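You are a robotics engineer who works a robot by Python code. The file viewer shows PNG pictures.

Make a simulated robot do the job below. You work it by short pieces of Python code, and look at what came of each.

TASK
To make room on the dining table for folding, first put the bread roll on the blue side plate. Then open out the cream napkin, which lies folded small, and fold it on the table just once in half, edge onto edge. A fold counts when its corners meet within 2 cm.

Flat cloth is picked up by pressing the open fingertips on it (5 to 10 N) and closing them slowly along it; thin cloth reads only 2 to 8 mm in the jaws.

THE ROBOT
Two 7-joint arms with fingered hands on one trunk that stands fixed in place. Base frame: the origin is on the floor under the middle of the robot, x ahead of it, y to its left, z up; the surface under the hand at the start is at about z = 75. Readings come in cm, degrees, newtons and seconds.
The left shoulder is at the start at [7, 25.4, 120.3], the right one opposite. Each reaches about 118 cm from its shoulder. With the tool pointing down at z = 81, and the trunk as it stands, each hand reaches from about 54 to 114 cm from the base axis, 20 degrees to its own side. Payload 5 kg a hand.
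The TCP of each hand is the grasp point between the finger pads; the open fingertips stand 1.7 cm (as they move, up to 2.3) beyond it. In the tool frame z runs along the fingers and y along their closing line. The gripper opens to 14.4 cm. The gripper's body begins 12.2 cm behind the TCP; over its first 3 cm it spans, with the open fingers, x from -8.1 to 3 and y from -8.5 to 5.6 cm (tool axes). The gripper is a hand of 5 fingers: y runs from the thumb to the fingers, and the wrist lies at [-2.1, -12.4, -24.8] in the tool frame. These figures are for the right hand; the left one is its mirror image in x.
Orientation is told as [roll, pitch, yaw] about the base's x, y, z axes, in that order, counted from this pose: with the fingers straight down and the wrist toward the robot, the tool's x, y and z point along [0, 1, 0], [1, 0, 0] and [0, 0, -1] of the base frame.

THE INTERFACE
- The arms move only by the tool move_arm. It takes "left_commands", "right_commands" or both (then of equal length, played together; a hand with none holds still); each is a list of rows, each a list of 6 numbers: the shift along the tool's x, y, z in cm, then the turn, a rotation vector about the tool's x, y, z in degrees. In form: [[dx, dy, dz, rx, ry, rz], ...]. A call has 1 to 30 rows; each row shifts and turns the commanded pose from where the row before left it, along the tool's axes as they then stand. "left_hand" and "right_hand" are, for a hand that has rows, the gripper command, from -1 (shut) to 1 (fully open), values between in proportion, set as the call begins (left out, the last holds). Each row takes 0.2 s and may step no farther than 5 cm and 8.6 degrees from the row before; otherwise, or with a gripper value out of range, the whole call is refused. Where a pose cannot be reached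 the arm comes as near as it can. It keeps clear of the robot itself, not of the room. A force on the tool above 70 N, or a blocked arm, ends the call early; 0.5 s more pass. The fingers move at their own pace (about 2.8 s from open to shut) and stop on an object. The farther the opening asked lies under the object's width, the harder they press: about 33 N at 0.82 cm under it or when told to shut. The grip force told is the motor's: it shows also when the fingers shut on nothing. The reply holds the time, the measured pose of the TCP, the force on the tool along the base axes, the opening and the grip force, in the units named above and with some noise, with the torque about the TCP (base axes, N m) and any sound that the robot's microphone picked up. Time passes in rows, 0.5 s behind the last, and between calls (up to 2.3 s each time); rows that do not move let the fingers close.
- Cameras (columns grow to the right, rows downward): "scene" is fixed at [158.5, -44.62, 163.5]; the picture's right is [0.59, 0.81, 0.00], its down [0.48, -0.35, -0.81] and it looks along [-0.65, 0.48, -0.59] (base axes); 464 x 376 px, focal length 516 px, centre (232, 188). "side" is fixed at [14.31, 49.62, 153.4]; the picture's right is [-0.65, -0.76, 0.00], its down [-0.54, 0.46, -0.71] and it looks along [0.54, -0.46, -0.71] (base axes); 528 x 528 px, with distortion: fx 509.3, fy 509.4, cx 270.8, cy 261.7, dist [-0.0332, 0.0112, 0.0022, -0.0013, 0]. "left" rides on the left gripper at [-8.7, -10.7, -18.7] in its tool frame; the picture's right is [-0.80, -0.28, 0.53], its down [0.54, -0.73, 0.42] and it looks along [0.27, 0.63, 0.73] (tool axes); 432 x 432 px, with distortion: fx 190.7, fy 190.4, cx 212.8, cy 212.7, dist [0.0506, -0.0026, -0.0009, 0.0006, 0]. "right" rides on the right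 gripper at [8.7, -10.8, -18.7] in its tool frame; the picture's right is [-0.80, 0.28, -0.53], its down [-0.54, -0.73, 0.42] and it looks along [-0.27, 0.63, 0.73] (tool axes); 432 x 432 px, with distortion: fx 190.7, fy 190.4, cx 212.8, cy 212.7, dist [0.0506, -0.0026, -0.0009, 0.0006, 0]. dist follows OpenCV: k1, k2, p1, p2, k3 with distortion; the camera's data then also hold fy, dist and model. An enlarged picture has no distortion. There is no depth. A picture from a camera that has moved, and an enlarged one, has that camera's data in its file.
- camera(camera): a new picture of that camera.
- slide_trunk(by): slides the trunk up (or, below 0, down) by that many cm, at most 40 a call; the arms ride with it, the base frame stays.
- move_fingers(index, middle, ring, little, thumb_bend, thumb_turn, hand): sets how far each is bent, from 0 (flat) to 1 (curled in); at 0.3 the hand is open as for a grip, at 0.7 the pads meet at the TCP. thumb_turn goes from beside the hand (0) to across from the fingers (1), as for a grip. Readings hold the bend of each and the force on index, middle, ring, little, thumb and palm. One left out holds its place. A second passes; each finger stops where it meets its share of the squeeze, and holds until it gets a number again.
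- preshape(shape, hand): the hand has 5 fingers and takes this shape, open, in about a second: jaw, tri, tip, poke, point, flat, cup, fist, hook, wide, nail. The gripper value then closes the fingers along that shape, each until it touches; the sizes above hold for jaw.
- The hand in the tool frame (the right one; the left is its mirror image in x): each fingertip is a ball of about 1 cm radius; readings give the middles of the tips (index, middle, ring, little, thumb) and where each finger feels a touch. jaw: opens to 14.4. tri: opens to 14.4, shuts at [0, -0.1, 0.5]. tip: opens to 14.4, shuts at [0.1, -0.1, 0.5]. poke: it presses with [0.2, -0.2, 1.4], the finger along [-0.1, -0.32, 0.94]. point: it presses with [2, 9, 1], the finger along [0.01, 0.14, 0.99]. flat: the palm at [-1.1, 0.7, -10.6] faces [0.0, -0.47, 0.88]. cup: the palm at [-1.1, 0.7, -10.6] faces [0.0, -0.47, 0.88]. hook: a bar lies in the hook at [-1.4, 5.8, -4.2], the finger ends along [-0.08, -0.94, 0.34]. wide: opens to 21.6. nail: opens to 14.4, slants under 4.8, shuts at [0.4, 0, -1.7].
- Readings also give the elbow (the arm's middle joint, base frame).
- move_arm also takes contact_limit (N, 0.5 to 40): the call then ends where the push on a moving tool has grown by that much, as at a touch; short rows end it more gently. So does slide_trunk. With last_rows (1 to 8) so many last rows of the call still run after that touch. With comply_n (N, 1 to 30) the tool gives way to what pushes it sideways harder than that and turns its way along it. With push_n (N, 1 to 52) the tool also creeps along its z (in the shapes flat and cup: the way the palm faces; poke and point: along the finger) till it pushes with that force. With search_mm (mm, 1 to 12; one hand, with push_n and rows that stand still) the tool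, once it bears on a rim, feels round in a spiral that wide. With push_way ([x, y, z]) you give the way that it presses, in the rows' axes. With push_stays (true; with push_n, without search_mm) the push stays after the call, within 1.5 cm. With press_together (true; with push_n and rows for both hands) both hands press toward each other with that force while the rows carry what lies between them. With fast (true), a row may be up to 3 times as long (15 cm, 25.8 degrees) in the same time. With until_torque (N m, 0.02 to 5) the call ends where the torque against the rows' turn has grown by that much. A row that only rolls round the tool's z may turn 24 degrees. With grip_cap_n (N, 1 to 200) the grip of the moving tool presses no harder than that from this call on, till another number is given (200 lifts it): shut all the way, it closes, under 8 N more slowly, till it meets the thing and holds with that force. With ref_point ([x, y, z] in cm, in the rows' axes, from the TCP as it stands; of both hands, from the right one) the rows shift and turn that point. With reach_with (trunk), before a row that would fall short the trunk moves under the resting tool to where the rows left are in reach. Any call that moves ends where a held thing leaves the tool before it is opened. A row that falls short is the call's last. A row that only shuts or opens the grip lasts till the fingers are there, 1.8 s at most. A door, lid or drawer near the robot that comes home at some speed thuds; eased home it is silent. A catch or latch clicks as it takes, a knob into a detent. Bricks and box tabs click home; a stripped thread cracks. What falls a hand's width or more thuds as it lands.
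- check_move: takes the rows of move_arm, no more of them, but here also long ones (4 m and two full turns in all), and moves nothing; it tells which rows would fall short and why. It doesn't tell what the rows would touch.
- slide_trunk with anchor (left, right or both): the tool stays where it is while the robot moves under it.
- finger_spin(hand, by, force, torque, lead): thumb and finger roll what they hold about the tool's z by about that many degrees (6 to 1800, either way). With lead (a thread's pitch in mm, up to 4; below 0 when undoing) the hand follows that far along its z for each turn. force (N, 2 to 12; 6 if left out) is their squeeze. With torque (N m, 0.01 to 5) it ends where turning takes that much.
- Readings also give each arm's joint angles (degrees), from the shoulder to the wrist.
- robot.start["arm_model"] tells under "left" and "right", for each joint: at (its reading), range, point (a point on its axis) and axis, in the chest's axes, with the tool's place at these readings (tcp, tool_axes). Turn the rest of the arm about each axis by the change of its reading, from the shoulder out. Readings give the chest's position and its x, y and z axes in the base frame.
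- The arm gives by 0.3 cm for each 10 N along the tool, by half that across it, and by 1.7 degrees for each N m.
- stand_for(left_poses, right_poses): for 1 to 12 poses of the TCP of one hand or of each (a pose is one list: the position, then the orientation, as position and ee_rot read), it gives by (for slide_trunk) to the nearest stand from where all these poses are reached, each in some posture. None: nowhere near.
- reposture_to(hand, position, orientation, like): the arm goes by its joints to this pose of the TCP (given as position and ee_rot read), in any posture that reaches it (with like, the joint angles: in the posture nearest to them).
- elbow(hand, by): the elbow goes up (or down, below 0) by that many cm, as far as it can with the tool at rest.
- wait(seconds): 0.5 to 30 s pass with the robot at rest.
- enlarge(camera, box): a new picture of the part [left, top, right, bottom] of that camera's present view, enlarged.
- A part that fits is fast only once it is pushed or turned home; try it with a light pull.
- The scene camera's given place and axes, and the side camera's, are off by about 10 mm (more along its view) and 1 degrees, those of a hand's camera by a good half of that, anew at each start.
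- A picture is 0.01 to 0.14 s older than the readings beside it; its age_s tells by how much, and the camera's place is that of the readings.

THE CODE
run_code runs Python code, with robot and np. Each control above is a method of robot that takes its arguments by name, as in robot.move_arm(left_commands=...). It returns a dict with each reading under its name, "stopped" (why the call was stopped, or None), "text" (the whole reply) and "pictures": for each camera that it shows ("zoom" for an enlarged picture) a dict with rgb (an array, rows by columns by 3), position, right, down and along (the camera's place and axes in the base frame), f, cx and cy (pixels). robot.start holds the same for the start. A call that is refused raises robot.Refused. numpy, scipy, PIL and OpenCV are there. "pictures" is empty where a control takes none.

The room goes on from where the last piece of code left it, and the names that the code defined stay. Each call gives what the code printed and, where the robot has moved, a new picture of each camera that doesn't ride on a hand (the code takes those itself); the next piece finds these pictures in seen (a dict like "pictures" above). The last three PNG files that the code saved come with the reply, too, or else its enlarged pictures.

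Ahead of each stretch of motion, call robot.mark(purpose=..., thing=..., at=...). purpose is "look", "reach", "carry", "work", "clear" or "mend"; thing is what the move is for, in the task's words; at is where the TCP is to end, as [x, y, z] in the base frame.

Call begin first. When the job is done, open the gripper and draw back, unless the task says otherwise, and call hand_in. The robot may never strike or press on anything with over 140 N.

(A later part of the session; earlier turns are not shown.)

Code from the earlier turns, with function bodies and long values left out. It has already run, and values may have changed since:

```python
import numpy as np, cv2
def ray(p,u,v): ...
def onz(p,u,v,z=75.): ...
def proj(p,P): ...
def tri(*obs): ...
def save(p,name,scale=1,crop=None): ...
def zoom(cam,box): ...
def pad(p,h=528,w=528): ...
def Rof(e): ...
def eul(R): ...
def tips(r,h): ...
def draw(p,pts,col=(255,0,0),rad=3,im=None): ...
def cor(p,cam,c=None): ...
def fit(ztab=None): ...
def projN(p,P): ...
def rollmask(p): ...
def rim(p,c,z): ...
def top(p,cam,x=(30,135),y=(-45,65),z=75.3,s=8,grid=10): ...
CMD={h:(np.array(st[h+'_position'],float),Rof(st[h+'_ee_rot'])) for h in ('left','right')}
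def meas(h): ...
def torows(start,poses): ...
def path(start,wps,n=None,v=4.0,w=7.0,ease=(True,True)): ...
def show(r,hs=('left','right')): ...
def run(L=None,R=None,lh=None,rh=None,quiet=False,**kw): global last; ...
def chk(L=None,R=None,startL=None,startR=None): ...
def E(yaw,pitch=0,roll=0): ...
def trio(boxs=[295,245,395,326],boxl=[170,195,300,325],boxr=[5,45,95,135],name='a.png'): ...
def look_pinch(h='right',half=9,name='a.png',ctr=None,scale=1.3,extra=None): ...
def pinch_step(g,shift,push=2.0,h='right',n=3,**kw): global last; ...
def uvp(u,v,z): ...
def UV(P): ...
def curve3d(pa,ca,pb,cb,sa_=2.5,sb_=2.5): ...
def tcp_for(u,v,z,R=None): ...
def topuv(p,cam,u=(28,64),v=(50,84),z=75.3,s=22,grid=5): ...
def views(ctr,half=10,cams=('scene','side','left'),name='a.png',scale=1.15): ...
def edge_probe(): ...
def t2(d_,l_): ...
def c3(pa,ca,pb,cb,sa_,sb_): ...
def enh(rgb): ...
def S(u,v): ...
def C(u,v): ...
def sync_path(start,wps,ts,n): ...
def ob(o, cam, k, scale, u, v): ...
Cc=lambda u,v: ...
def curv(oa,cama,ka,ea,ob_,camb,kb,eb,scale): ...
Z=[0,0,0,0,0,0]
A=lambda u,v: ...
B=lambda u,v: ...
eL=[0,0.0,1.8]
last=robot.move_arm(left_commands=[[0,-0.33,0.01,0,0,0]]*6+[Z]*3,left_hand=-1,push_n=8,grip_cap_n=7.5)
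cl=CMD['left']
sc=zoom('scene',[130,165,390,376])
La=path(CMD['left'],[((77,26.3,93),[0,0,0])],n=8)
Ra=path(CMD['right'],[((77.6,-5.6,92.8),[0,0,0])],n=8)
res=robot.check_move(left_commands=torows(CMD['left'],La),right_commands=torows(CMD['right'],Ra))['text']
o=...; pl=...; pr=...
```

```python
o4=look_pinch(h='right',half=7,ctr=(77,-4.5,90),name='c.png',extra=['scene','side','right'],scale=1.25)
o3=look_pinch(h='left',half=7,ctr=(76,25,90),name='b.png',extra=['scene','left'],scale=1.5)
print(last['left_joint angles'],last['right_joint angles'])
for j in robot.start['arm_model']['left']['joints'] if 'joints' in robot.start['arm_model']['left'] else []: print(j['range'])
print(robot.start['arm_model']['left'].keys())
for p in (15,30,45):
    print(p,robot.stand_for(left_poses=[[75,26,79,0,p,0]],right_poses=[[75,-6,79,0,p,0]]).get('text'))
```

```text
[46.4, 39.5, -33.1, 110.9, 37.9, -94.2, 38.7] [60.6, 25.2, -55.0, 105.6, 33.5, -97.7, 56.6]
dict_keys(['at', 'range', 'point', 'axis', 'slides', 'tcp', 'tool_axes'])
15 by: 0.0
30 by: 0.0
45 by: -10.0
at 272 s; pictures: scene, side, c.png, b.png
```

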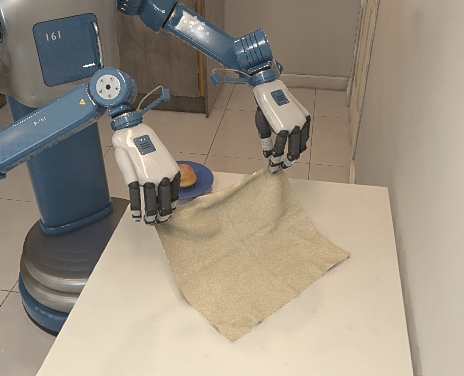

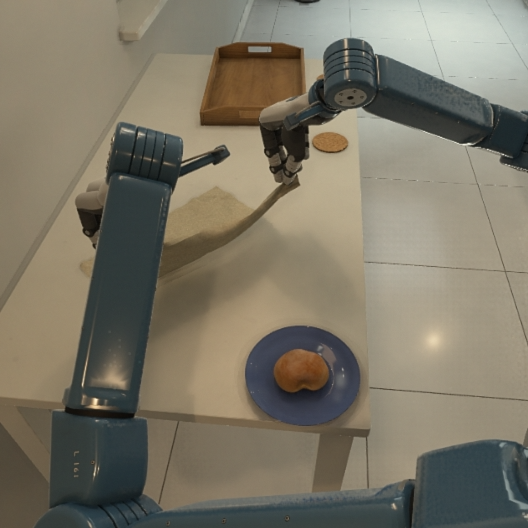

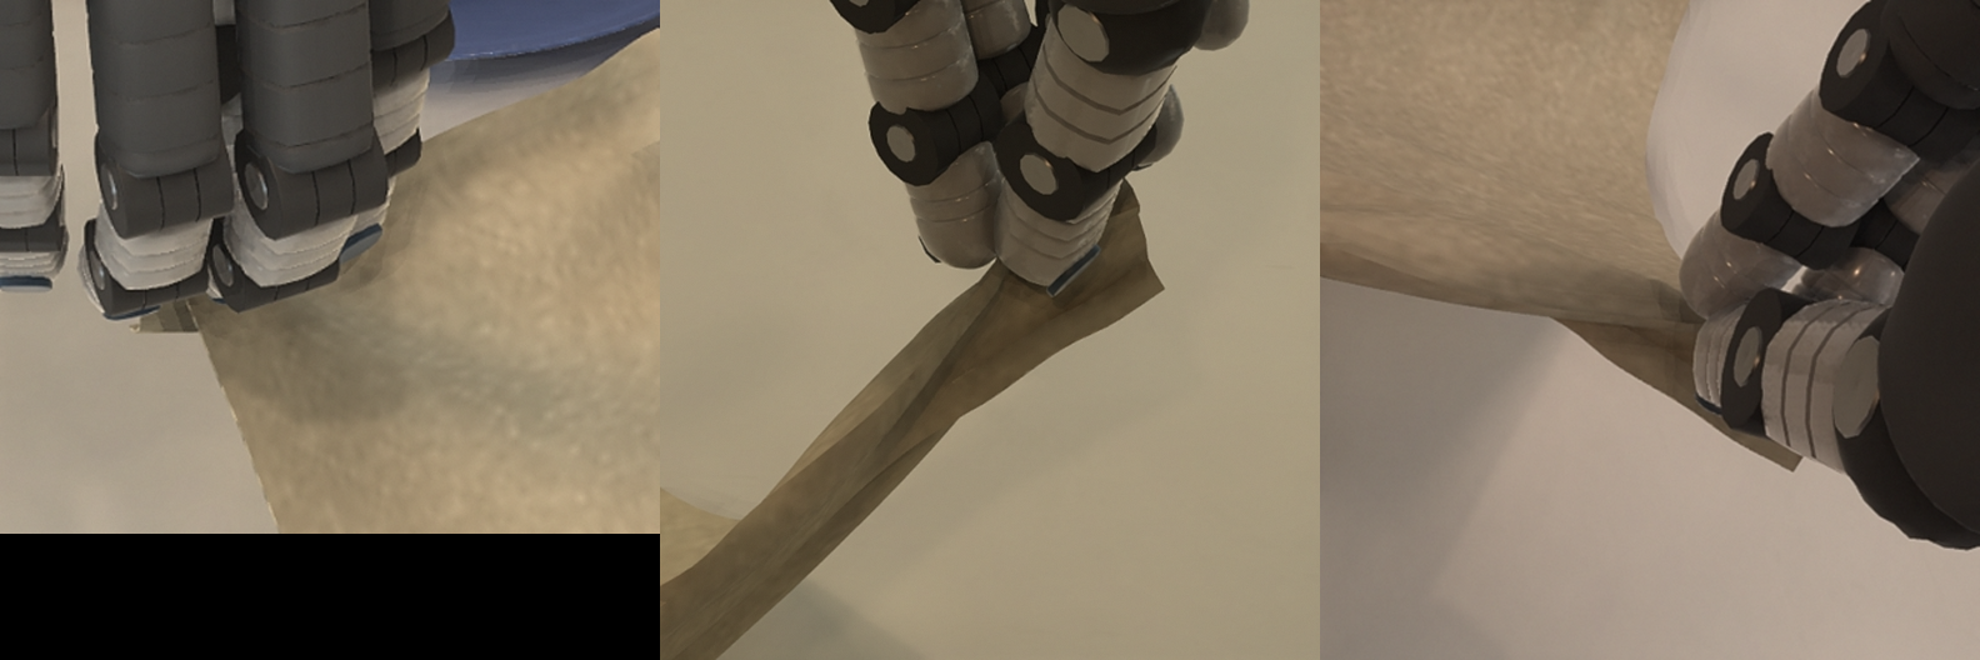

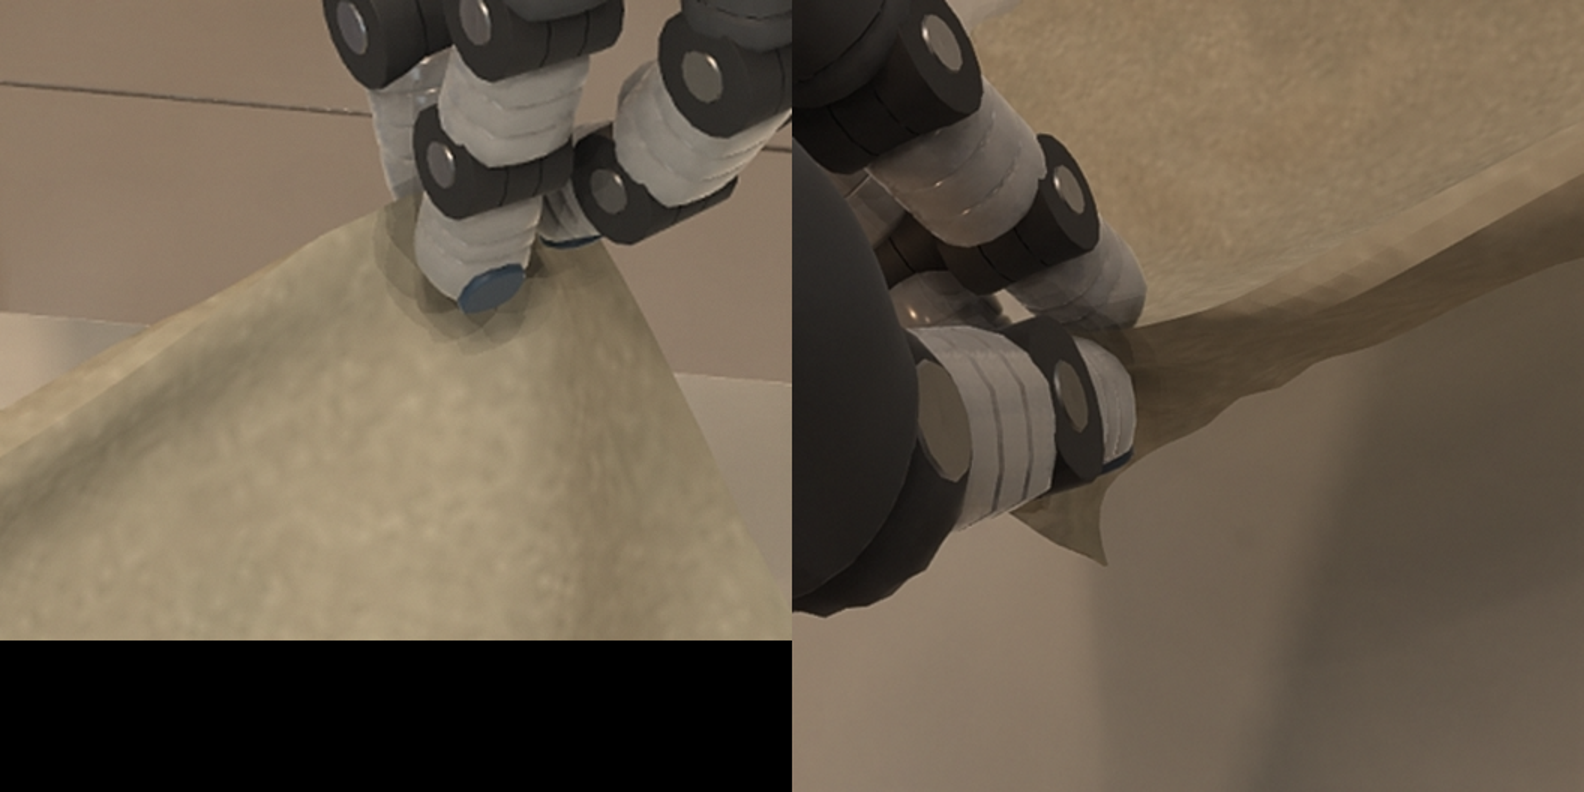

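```python
print(robot.start['arm_model']['left']['range'])
print('L4 tip',tri(ob(o4,'scene',0,1.25,130,329),ob(o4,'side',1,1.25,1165,289),ob(o4,'right',2,1.25,1794,471)))
print(curv(o4,'side',1,[(1100,328),(1040,362),(960,417),(900,485),(820,565),(725,650)],o4,'right',2,[(1794,471),(1700,412),(1620,366),(1552,318),(1450,303),(1322,280)],1.25))
sdz=cor(o['side'],'side');prc=cor(pr,'right');plc=cor(pl,'left')
es=[((u-950)/1.8,v/1.8) for u,v in [(1600,390),(1540,450),(1480,492),(1420,532),(1350,567),(1270,610),(1185,648)]]
er=[((u-950)/2.2,v/2.2) for u,v in [(1340,575),(1280,566),(1200,545),(1130,515),(1050,478),(990,442),(952,418)]]
el=[(u/2.2,v/2.2) for u,v in [(510,597),(560,572),(620,545),(700,512),(780,485),(860,455),(945,410)]]
print(np.round(c3(sdz,es,prc,er,1,1),2))
print(np.round(c3(plc,el,prc,er,1,1),2))
print(np.round(c3(plc,el,sdz,es,1,1),2))
print([np.round(onz(*ob(o3,'left',1,1.5,1106,565),z),1) for z in (88,89,90)])
```

```text
[[-66.0, 170.0], [-23.0, 147.0], [-147.0, 147.0], [2.0, 144.0], [-164.0, 164.0], [-115.0, 115.0], [-172.0, 172.0]]
L4 tip (array([76.01, -8.78, 89.7 ]), [0.03, 0.1, 0.1])
[[76.48 -7.28 88.98  0.  ]
 [76.59 -5.64 88.81  0.01]
 [77.11 -3.83 87.91  0.01]
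 [77.41 -2.39 86.58  0.01]
 [76.15  0.89 86.91  0.01]
 [77.55  1.69 83.82  0.64]]
[[76.14  0.04 87.63  0.  ]
 [75.45  4.58 86.51  0.03]
 [75.26  8.64 86.15  0.02]
 [75.37 12.32 85.54  0.  ]
 [75.85 16.25 85.24  0.01]
 [77.75 19.36 82.14  0.79]
 [80.15 22.23 78.4   2.07]]
[[ 57.77   9.37 133.33   0.1 ]
 [ 55.18  11.08 139.63   0.02]
 [ 48.51  14.16 156.85   0.03]
 [-17.87  40.44 331.61   0.13]
 [ 73.36  13.15  92.94   0.  ]
 [ 77.7    5.44  79.52   0.  ]
 [ 75.67   4.33  85.96   0.  ]]
[[75.49 26.35 87.67  1.15]
 [78.1  24.53 83.44  0.12]
 [78.12 20.15 82.85  0.05]
 [77.49 14.98 83.38  0.01]
 [76.44 11.   84.43  0.02]
 [75.48  7.95 85.97  0.01]
 [75.49  4.64 86.49  0.03]]
[array([74.8, 28.4, 88. ]), array([74.4, 28. , 89. ]), array([74.1, 27.5, 90. ])]
at 272 s; pictures: none, as the robot has not moved
```

```python
sc=zoom('scene',[130,165,390,376])
t1=top(sc,'scene',x=(60,114),y=(-16,38),s=16,grid=10);save(t1,'a.png',1.2)
o1=look_pinch(h='left',half=5,ctr=(103,-5,75.5),name='b.png',extra=['scene','side','right'],scale=1.25)
o2=look_pinch(h='left',half=5,ctr=(101,31,75.5),name='c.png',extra=['scene','side','right'],scale=1.25)
```

```text
at 276 s; pictures: a.png, b.png, c.png
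```

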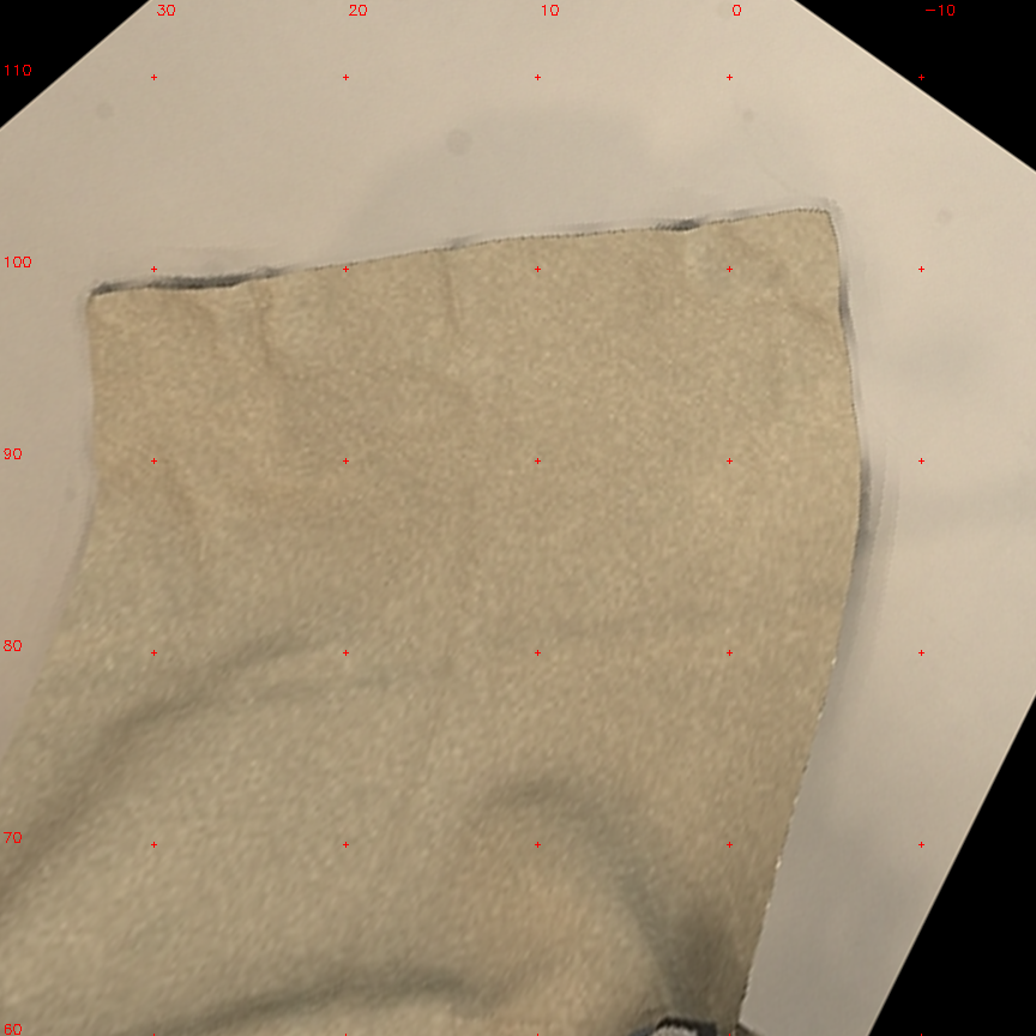

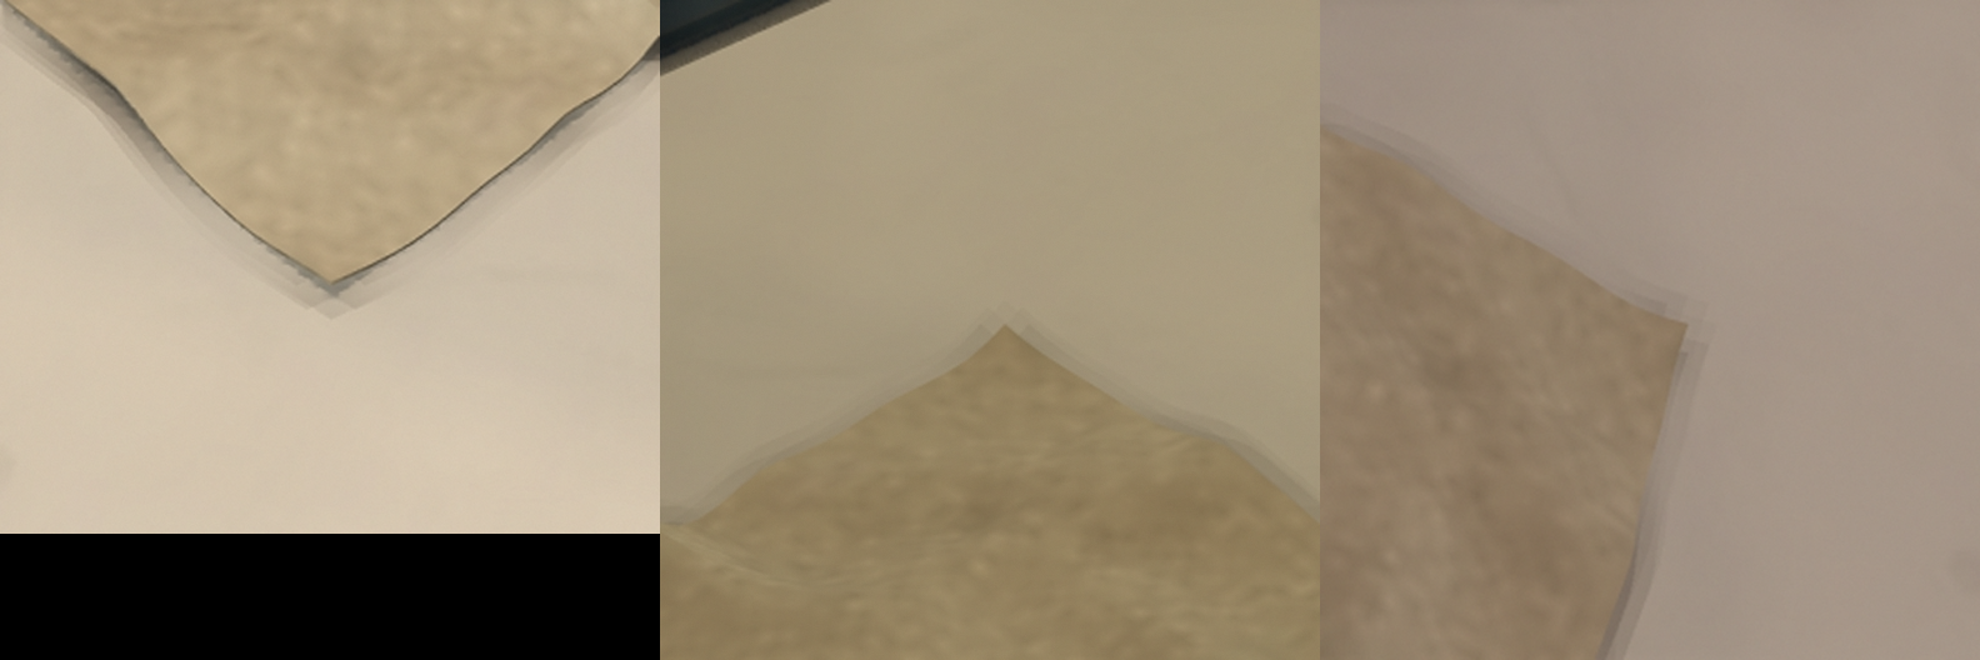

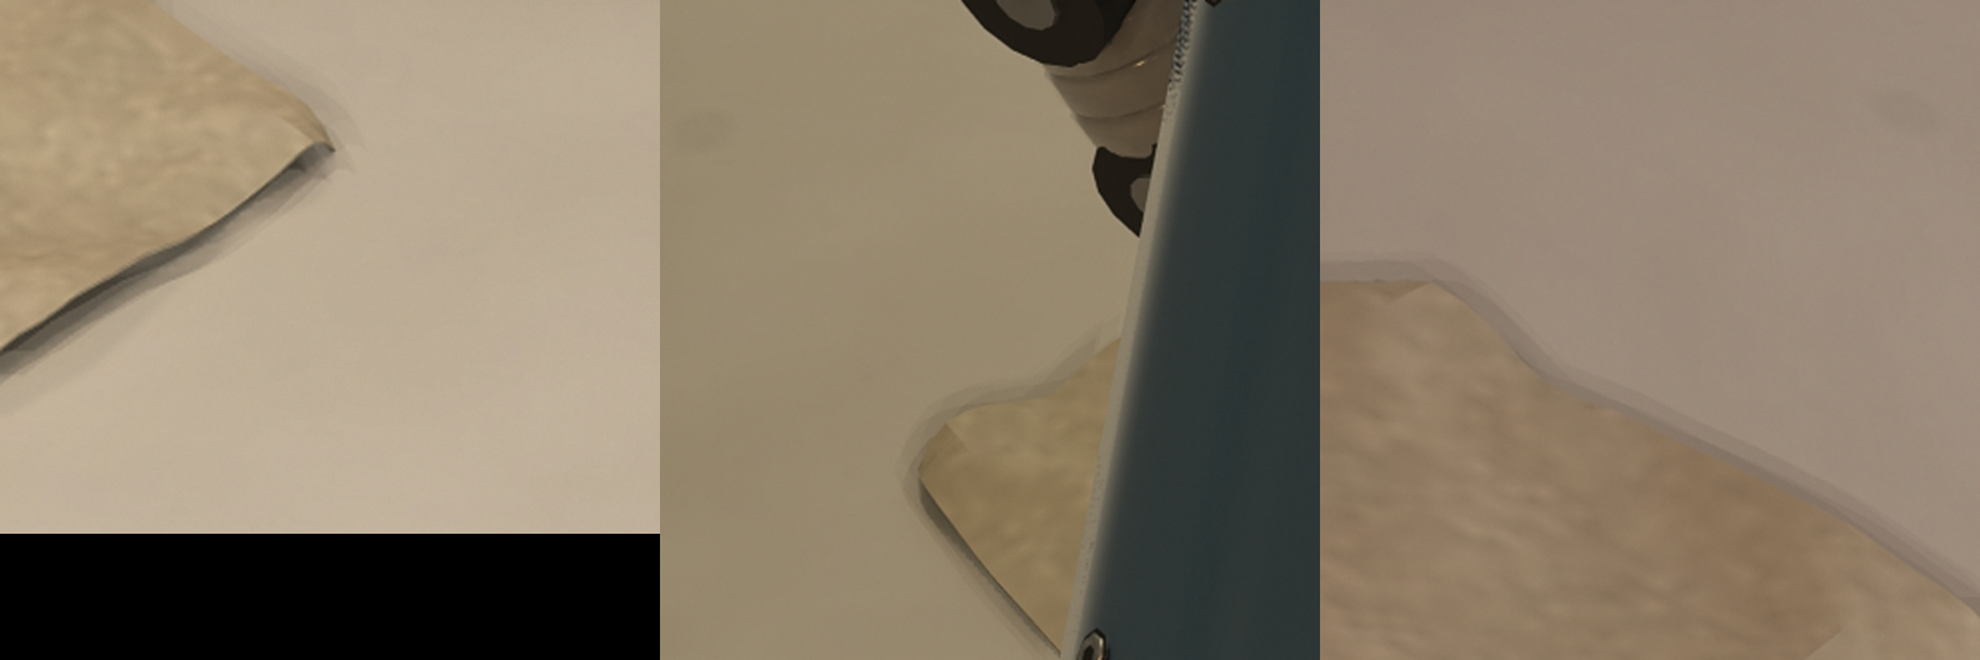

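```python
CMD['left']=meas('left');CMD['right']=meas('right')
wl=[((80.5,27.7,89.7),[0,3,3]),((86,28.5,83.6),[0,10,6]),((90.2,29,78.4),[0,15,6])]
wr=[((84,-4.0,90.4),[0,3,3]),((90.5,-3.2,84.3),[0,10,6]),((95.6,-2.55,78.4),[0,15,6])]
ts=[4,9,14]
La=sync_path(CMD['left'],wl,ts,15);Ra=sync_path(CMD['right'],wr,ts,15)
print([round(float(np.linalg.norm(a[0]-b[0])),1) for a,b in zip(La,Ra)])
res=robot.check_move(left_commands=torows(CMD['left'],La),right_commands=torows(CMD['right'],Ra))['text'];print(res[:400])
if res.startswith('every row'):
    robot.mark(purpose="work",thing="napkin (fold in half)",at=[95.6,-2.55,78.4])
    run(L=La,R=Ra)
    o=views((90,13,77),half=26,cams=('scene','side'),name='a.png',scale=1.8)
    o4=look_pinch(h='right',half=7,ctr=(95,-2.5,77),name='c.png',extra=['scene','side','right'],scale=1.25)
    o3=look_pinch(h='left',half=7,ctr=(89.5,28.5,77),name='b.png',extra=['scene','side','left'],scale=1.25)
```

```text
[31.7, 31.7, 31.8, 31.9, 31.9, 32.0, 32.0, 32.0, 32.0, 32.0, 32.0, 32.0, 32.0, 32.0, 32.0]
every row is in reach
left fingertips at the last pose, as now bent (base frame): [[90.9, 28.2, 77.5], [90.3, 30.7, 77.7], [90.1, 33.1, 78.4], [90.6, 35.3, 79.9], [89.1, 29.0, 78.2]]
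right fingertips at the last pose, as now bent (base frame): [[95.8, -1.7, 77.9], [96.1, -4.2, 77.9], [96.3, -6.5, 78.4], [97.2, -8.6, 80.1], [94.6, -2.8, 78.4]]
t 282.5 stopped None
  left [90.16, 29.14, 78.32] [0.3, 15.0, 5.9] F [-0.1, -0.5, -0.4] open 0.01 grip 7.5 ff [0.0, 0.1, 0.0, 0.0, 0.0, 0.0]
  right [95.47, -2.65, 78.69] [0.1, 14.7, 6.1] F [-0.2, -0.5, 0.6] open 0.0 grip 7.5 ff [0.1, 0.0, 0.0, 0.0, 0.1, 0.1]
  > left joints allow a turn about the tool's z of: [70.0, -80.0]
  > right joints allow a turn about the tool's z of: [40.0, -40.0]
at 283 s; pictures: scene, side, a.png, c.png, b.png
```

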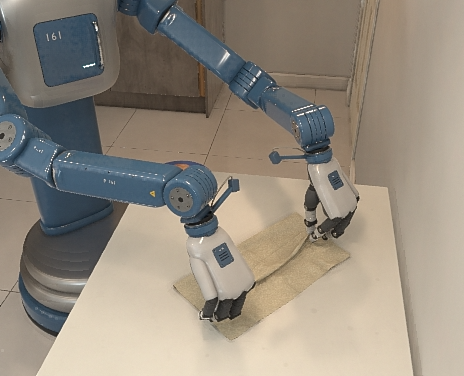

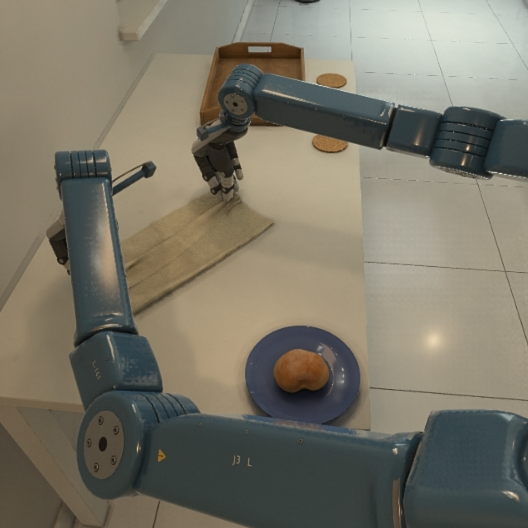

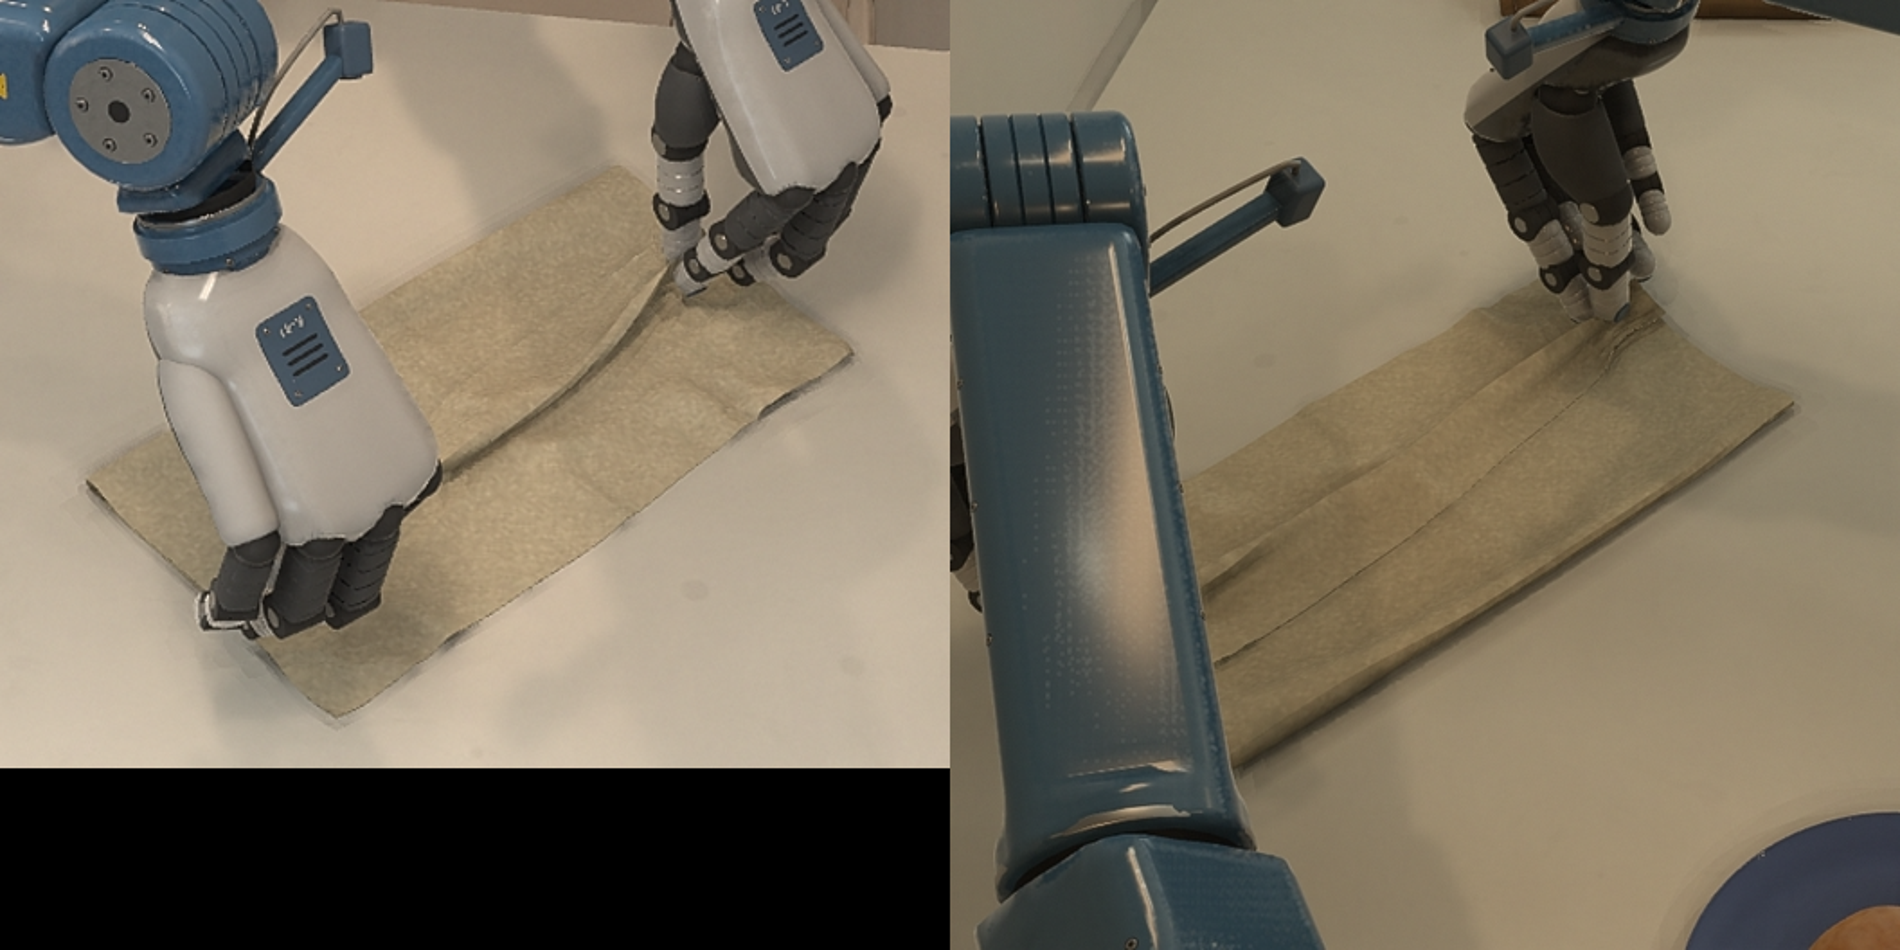

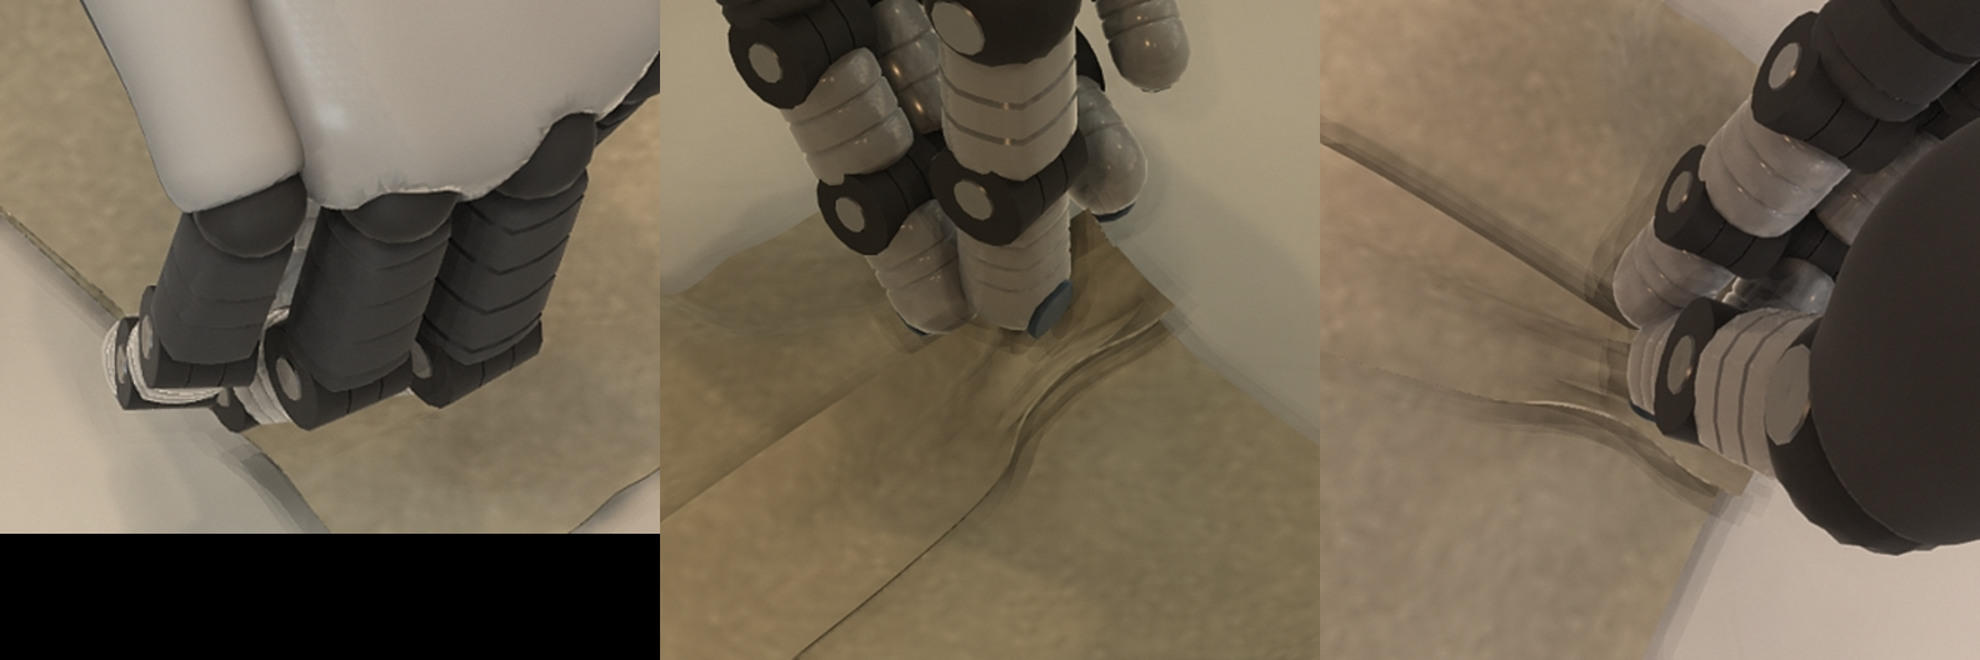

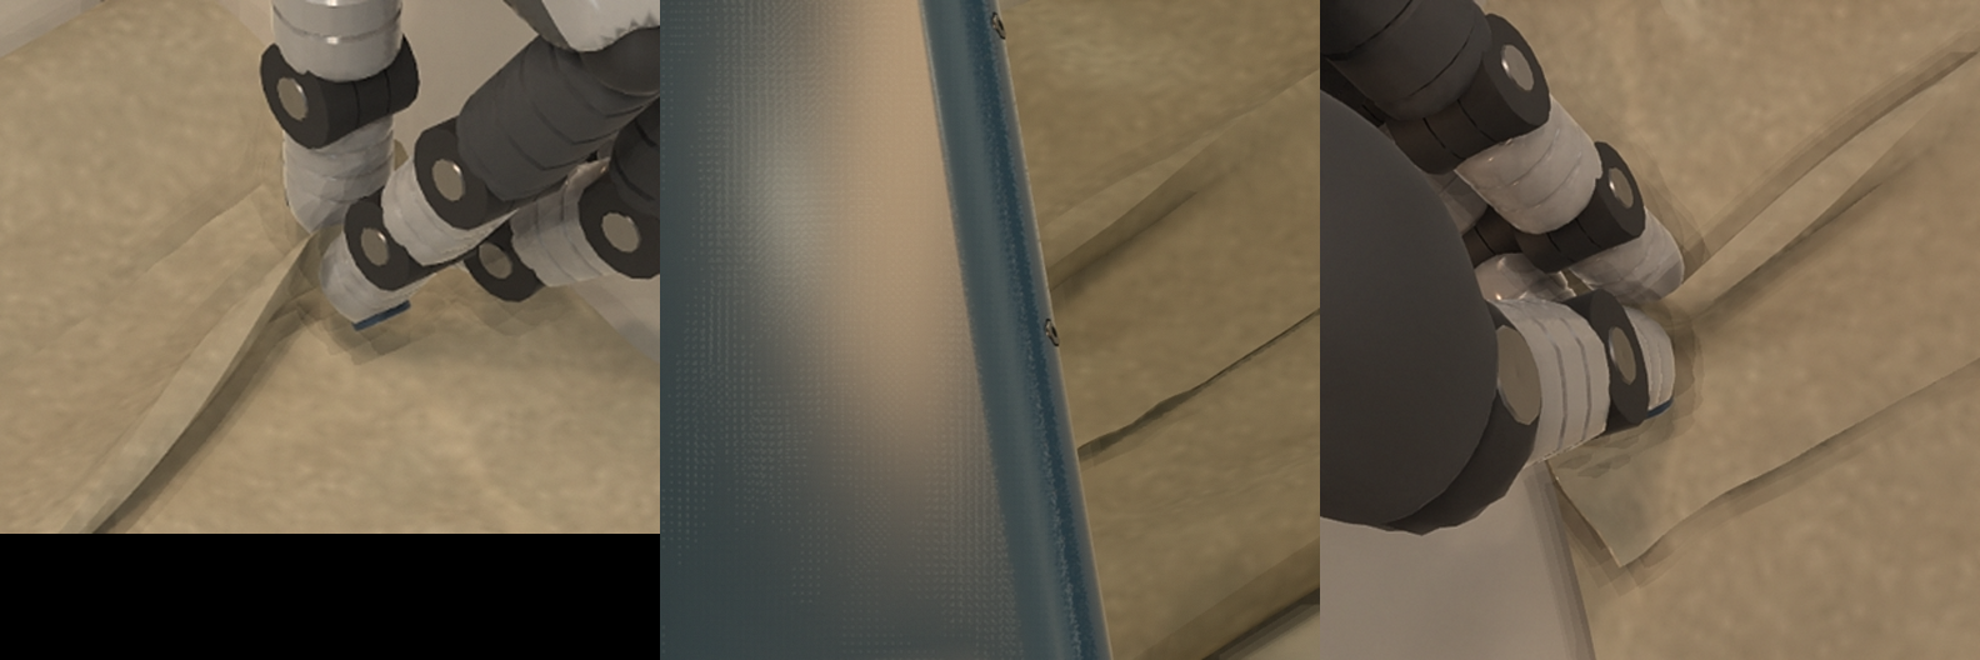

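```python
CMD['right']=meas('right');cr=CMD['right']
Ra=[(cr[0]+np.array([0,0,0.1]),cr[1]),(cr[0]+np.array([0,0,0.3]),cr[1])]+path((cr[0]+np.array([0,0,0.3]),cr[1]),[((95.3,-2.7,81),[0,9,6]),((94.5,-2.8,84),[0,0,6])],n=6)
robot.mark(purpose="clear",thing="napkin's right corner",at=[94.5,-2.8,84])
run(R=Ra,rh=-0.4)
o4=look_pinch(h='right',half=6,ctr=(94.5,-3,77),name='c.png',extra=['scene','side','right'],scale=1.25)
o=views((90,13,77),half=26,cams=('scene','side'),name='a.png',scale=1.8)
```

```text
t 285.2 stopped None
  right [94.67, -2.75, 83.88] [-0.1, 0.0, 5.9] F [0.1, -0.6, -0.3] open 4.31 grip 0.2 ff [0.0, 0.0, 0.1, 0.0, 0.0, 0.0]
  > right joints allow a turn about the tool's z of: [80.0, -80.0]
at 285 s; pictures: scene, side, c.png, a.png
```

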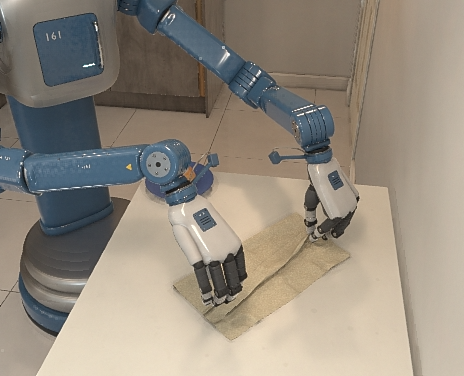

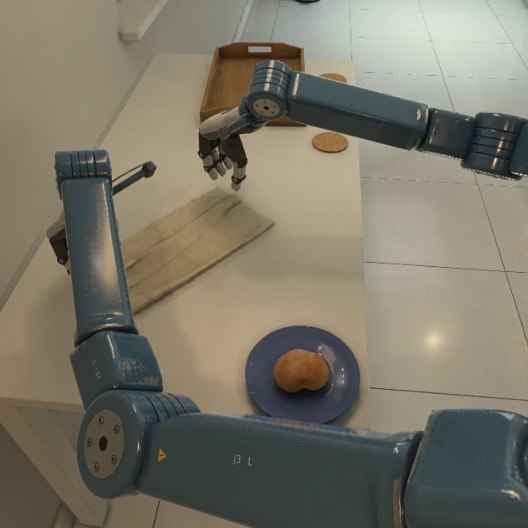

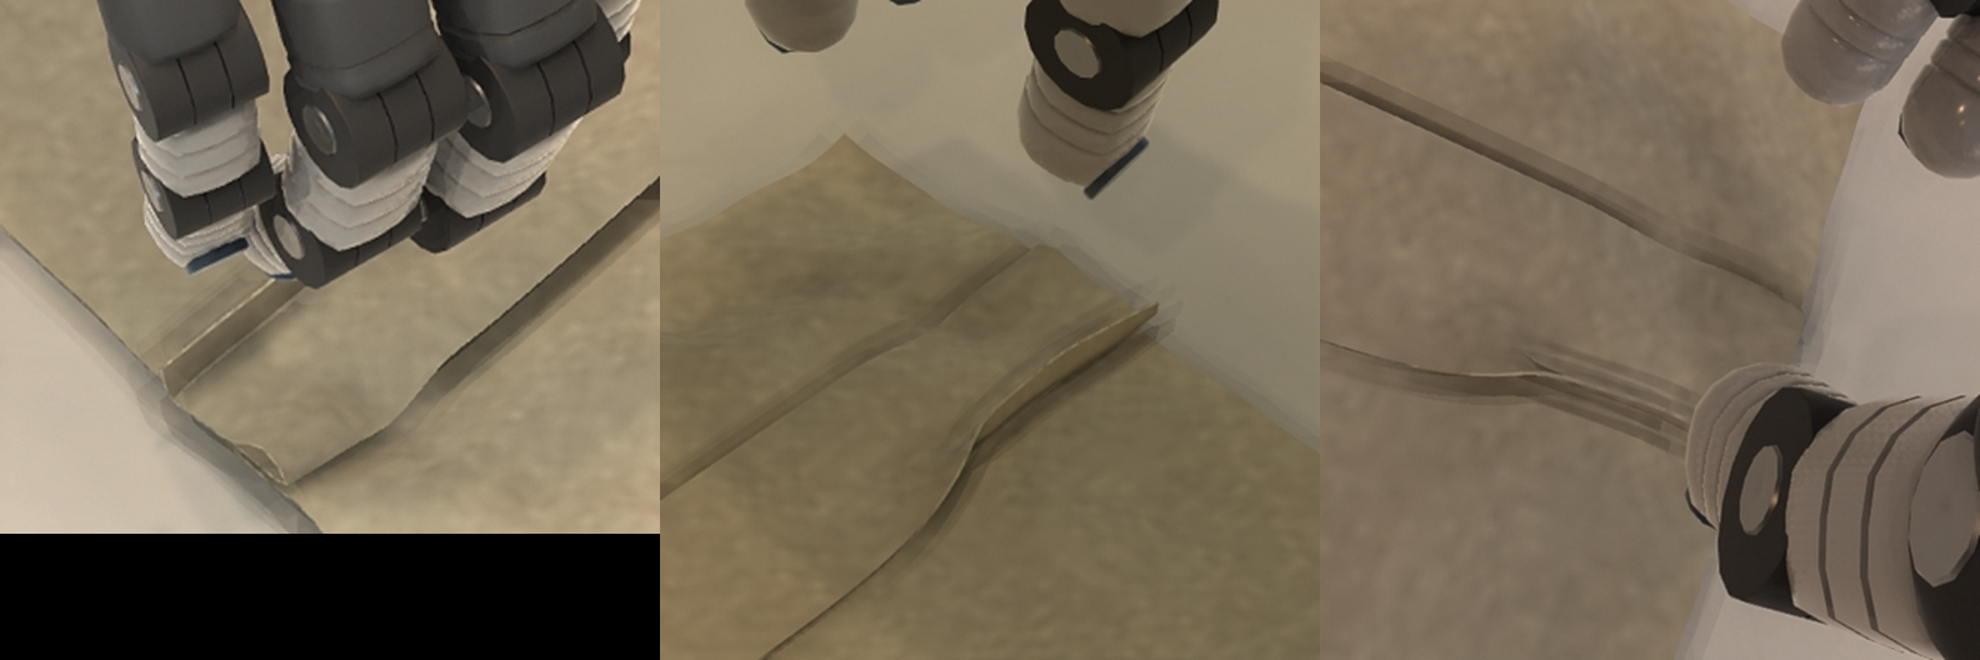

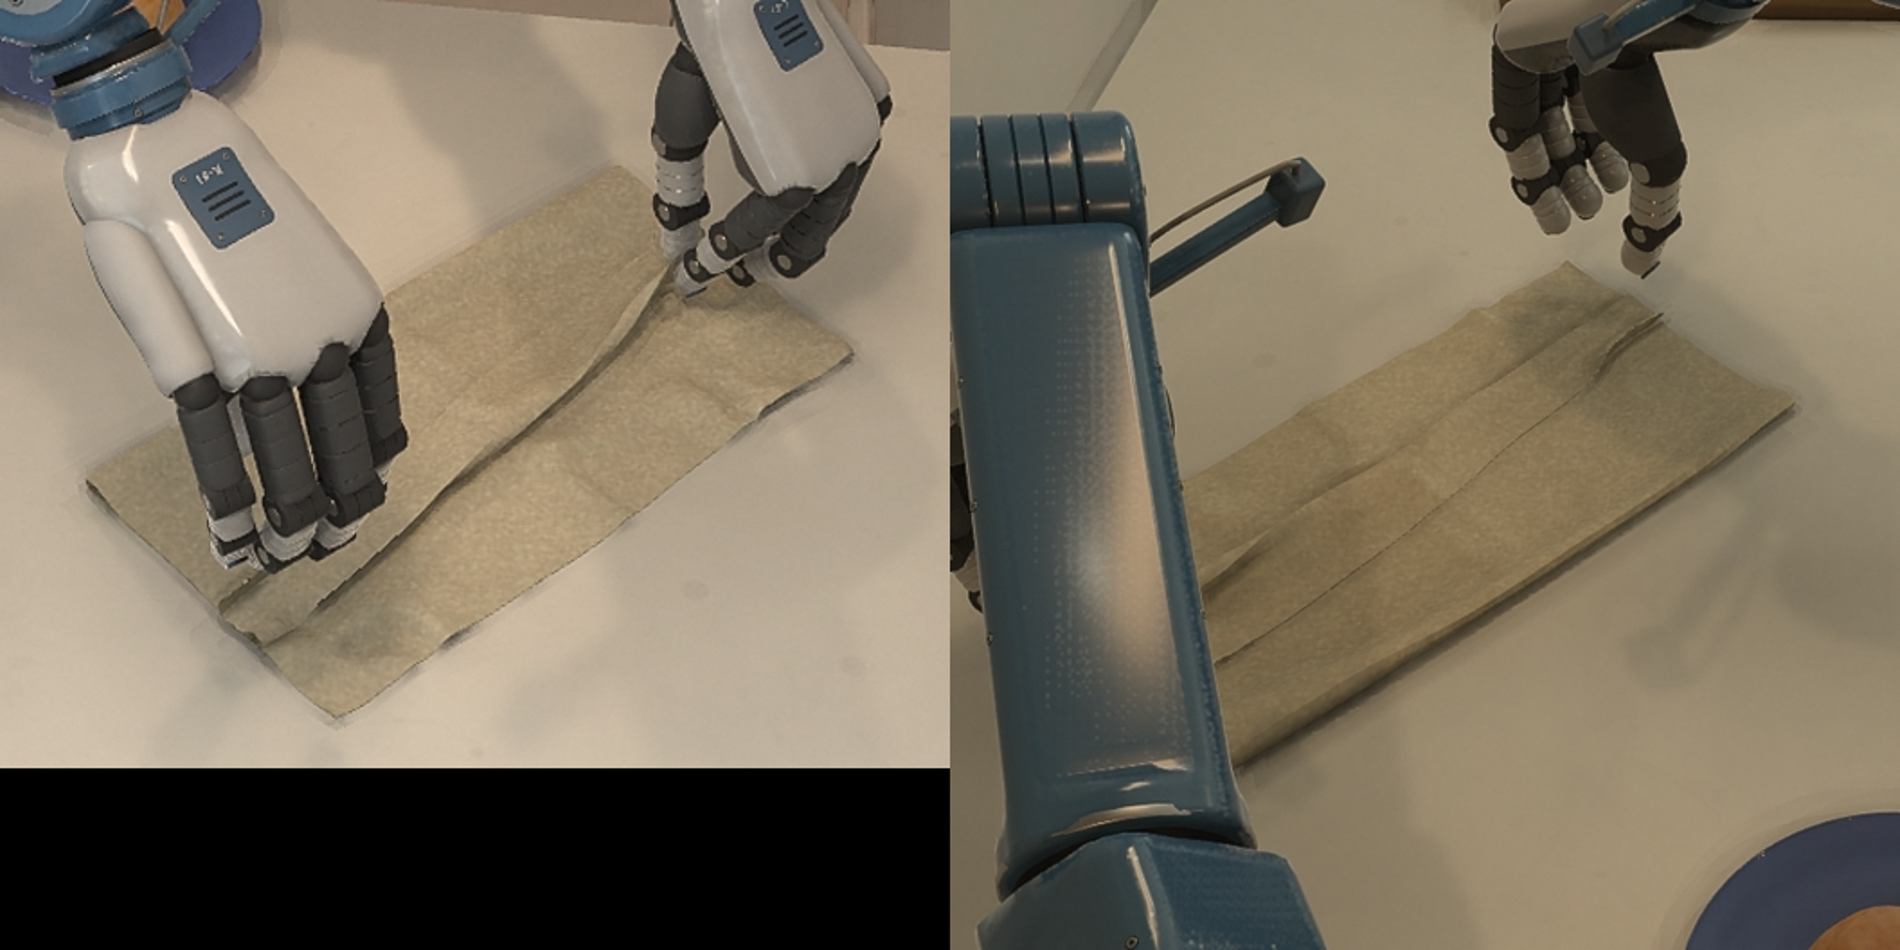

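```python
o4=look_pinch(h='right',half=4,ctr=(94,-3,76.5),name='c.png',extra=['scene','side','right'],scale=1.25)
for k,n in zip(['scene','side','right'],['a.png','b.png','c.png']): save(enh(o4[k]['rgb']),n,2)
```

```text
at 285 s; pictures: a.png, b.png, c.png
```

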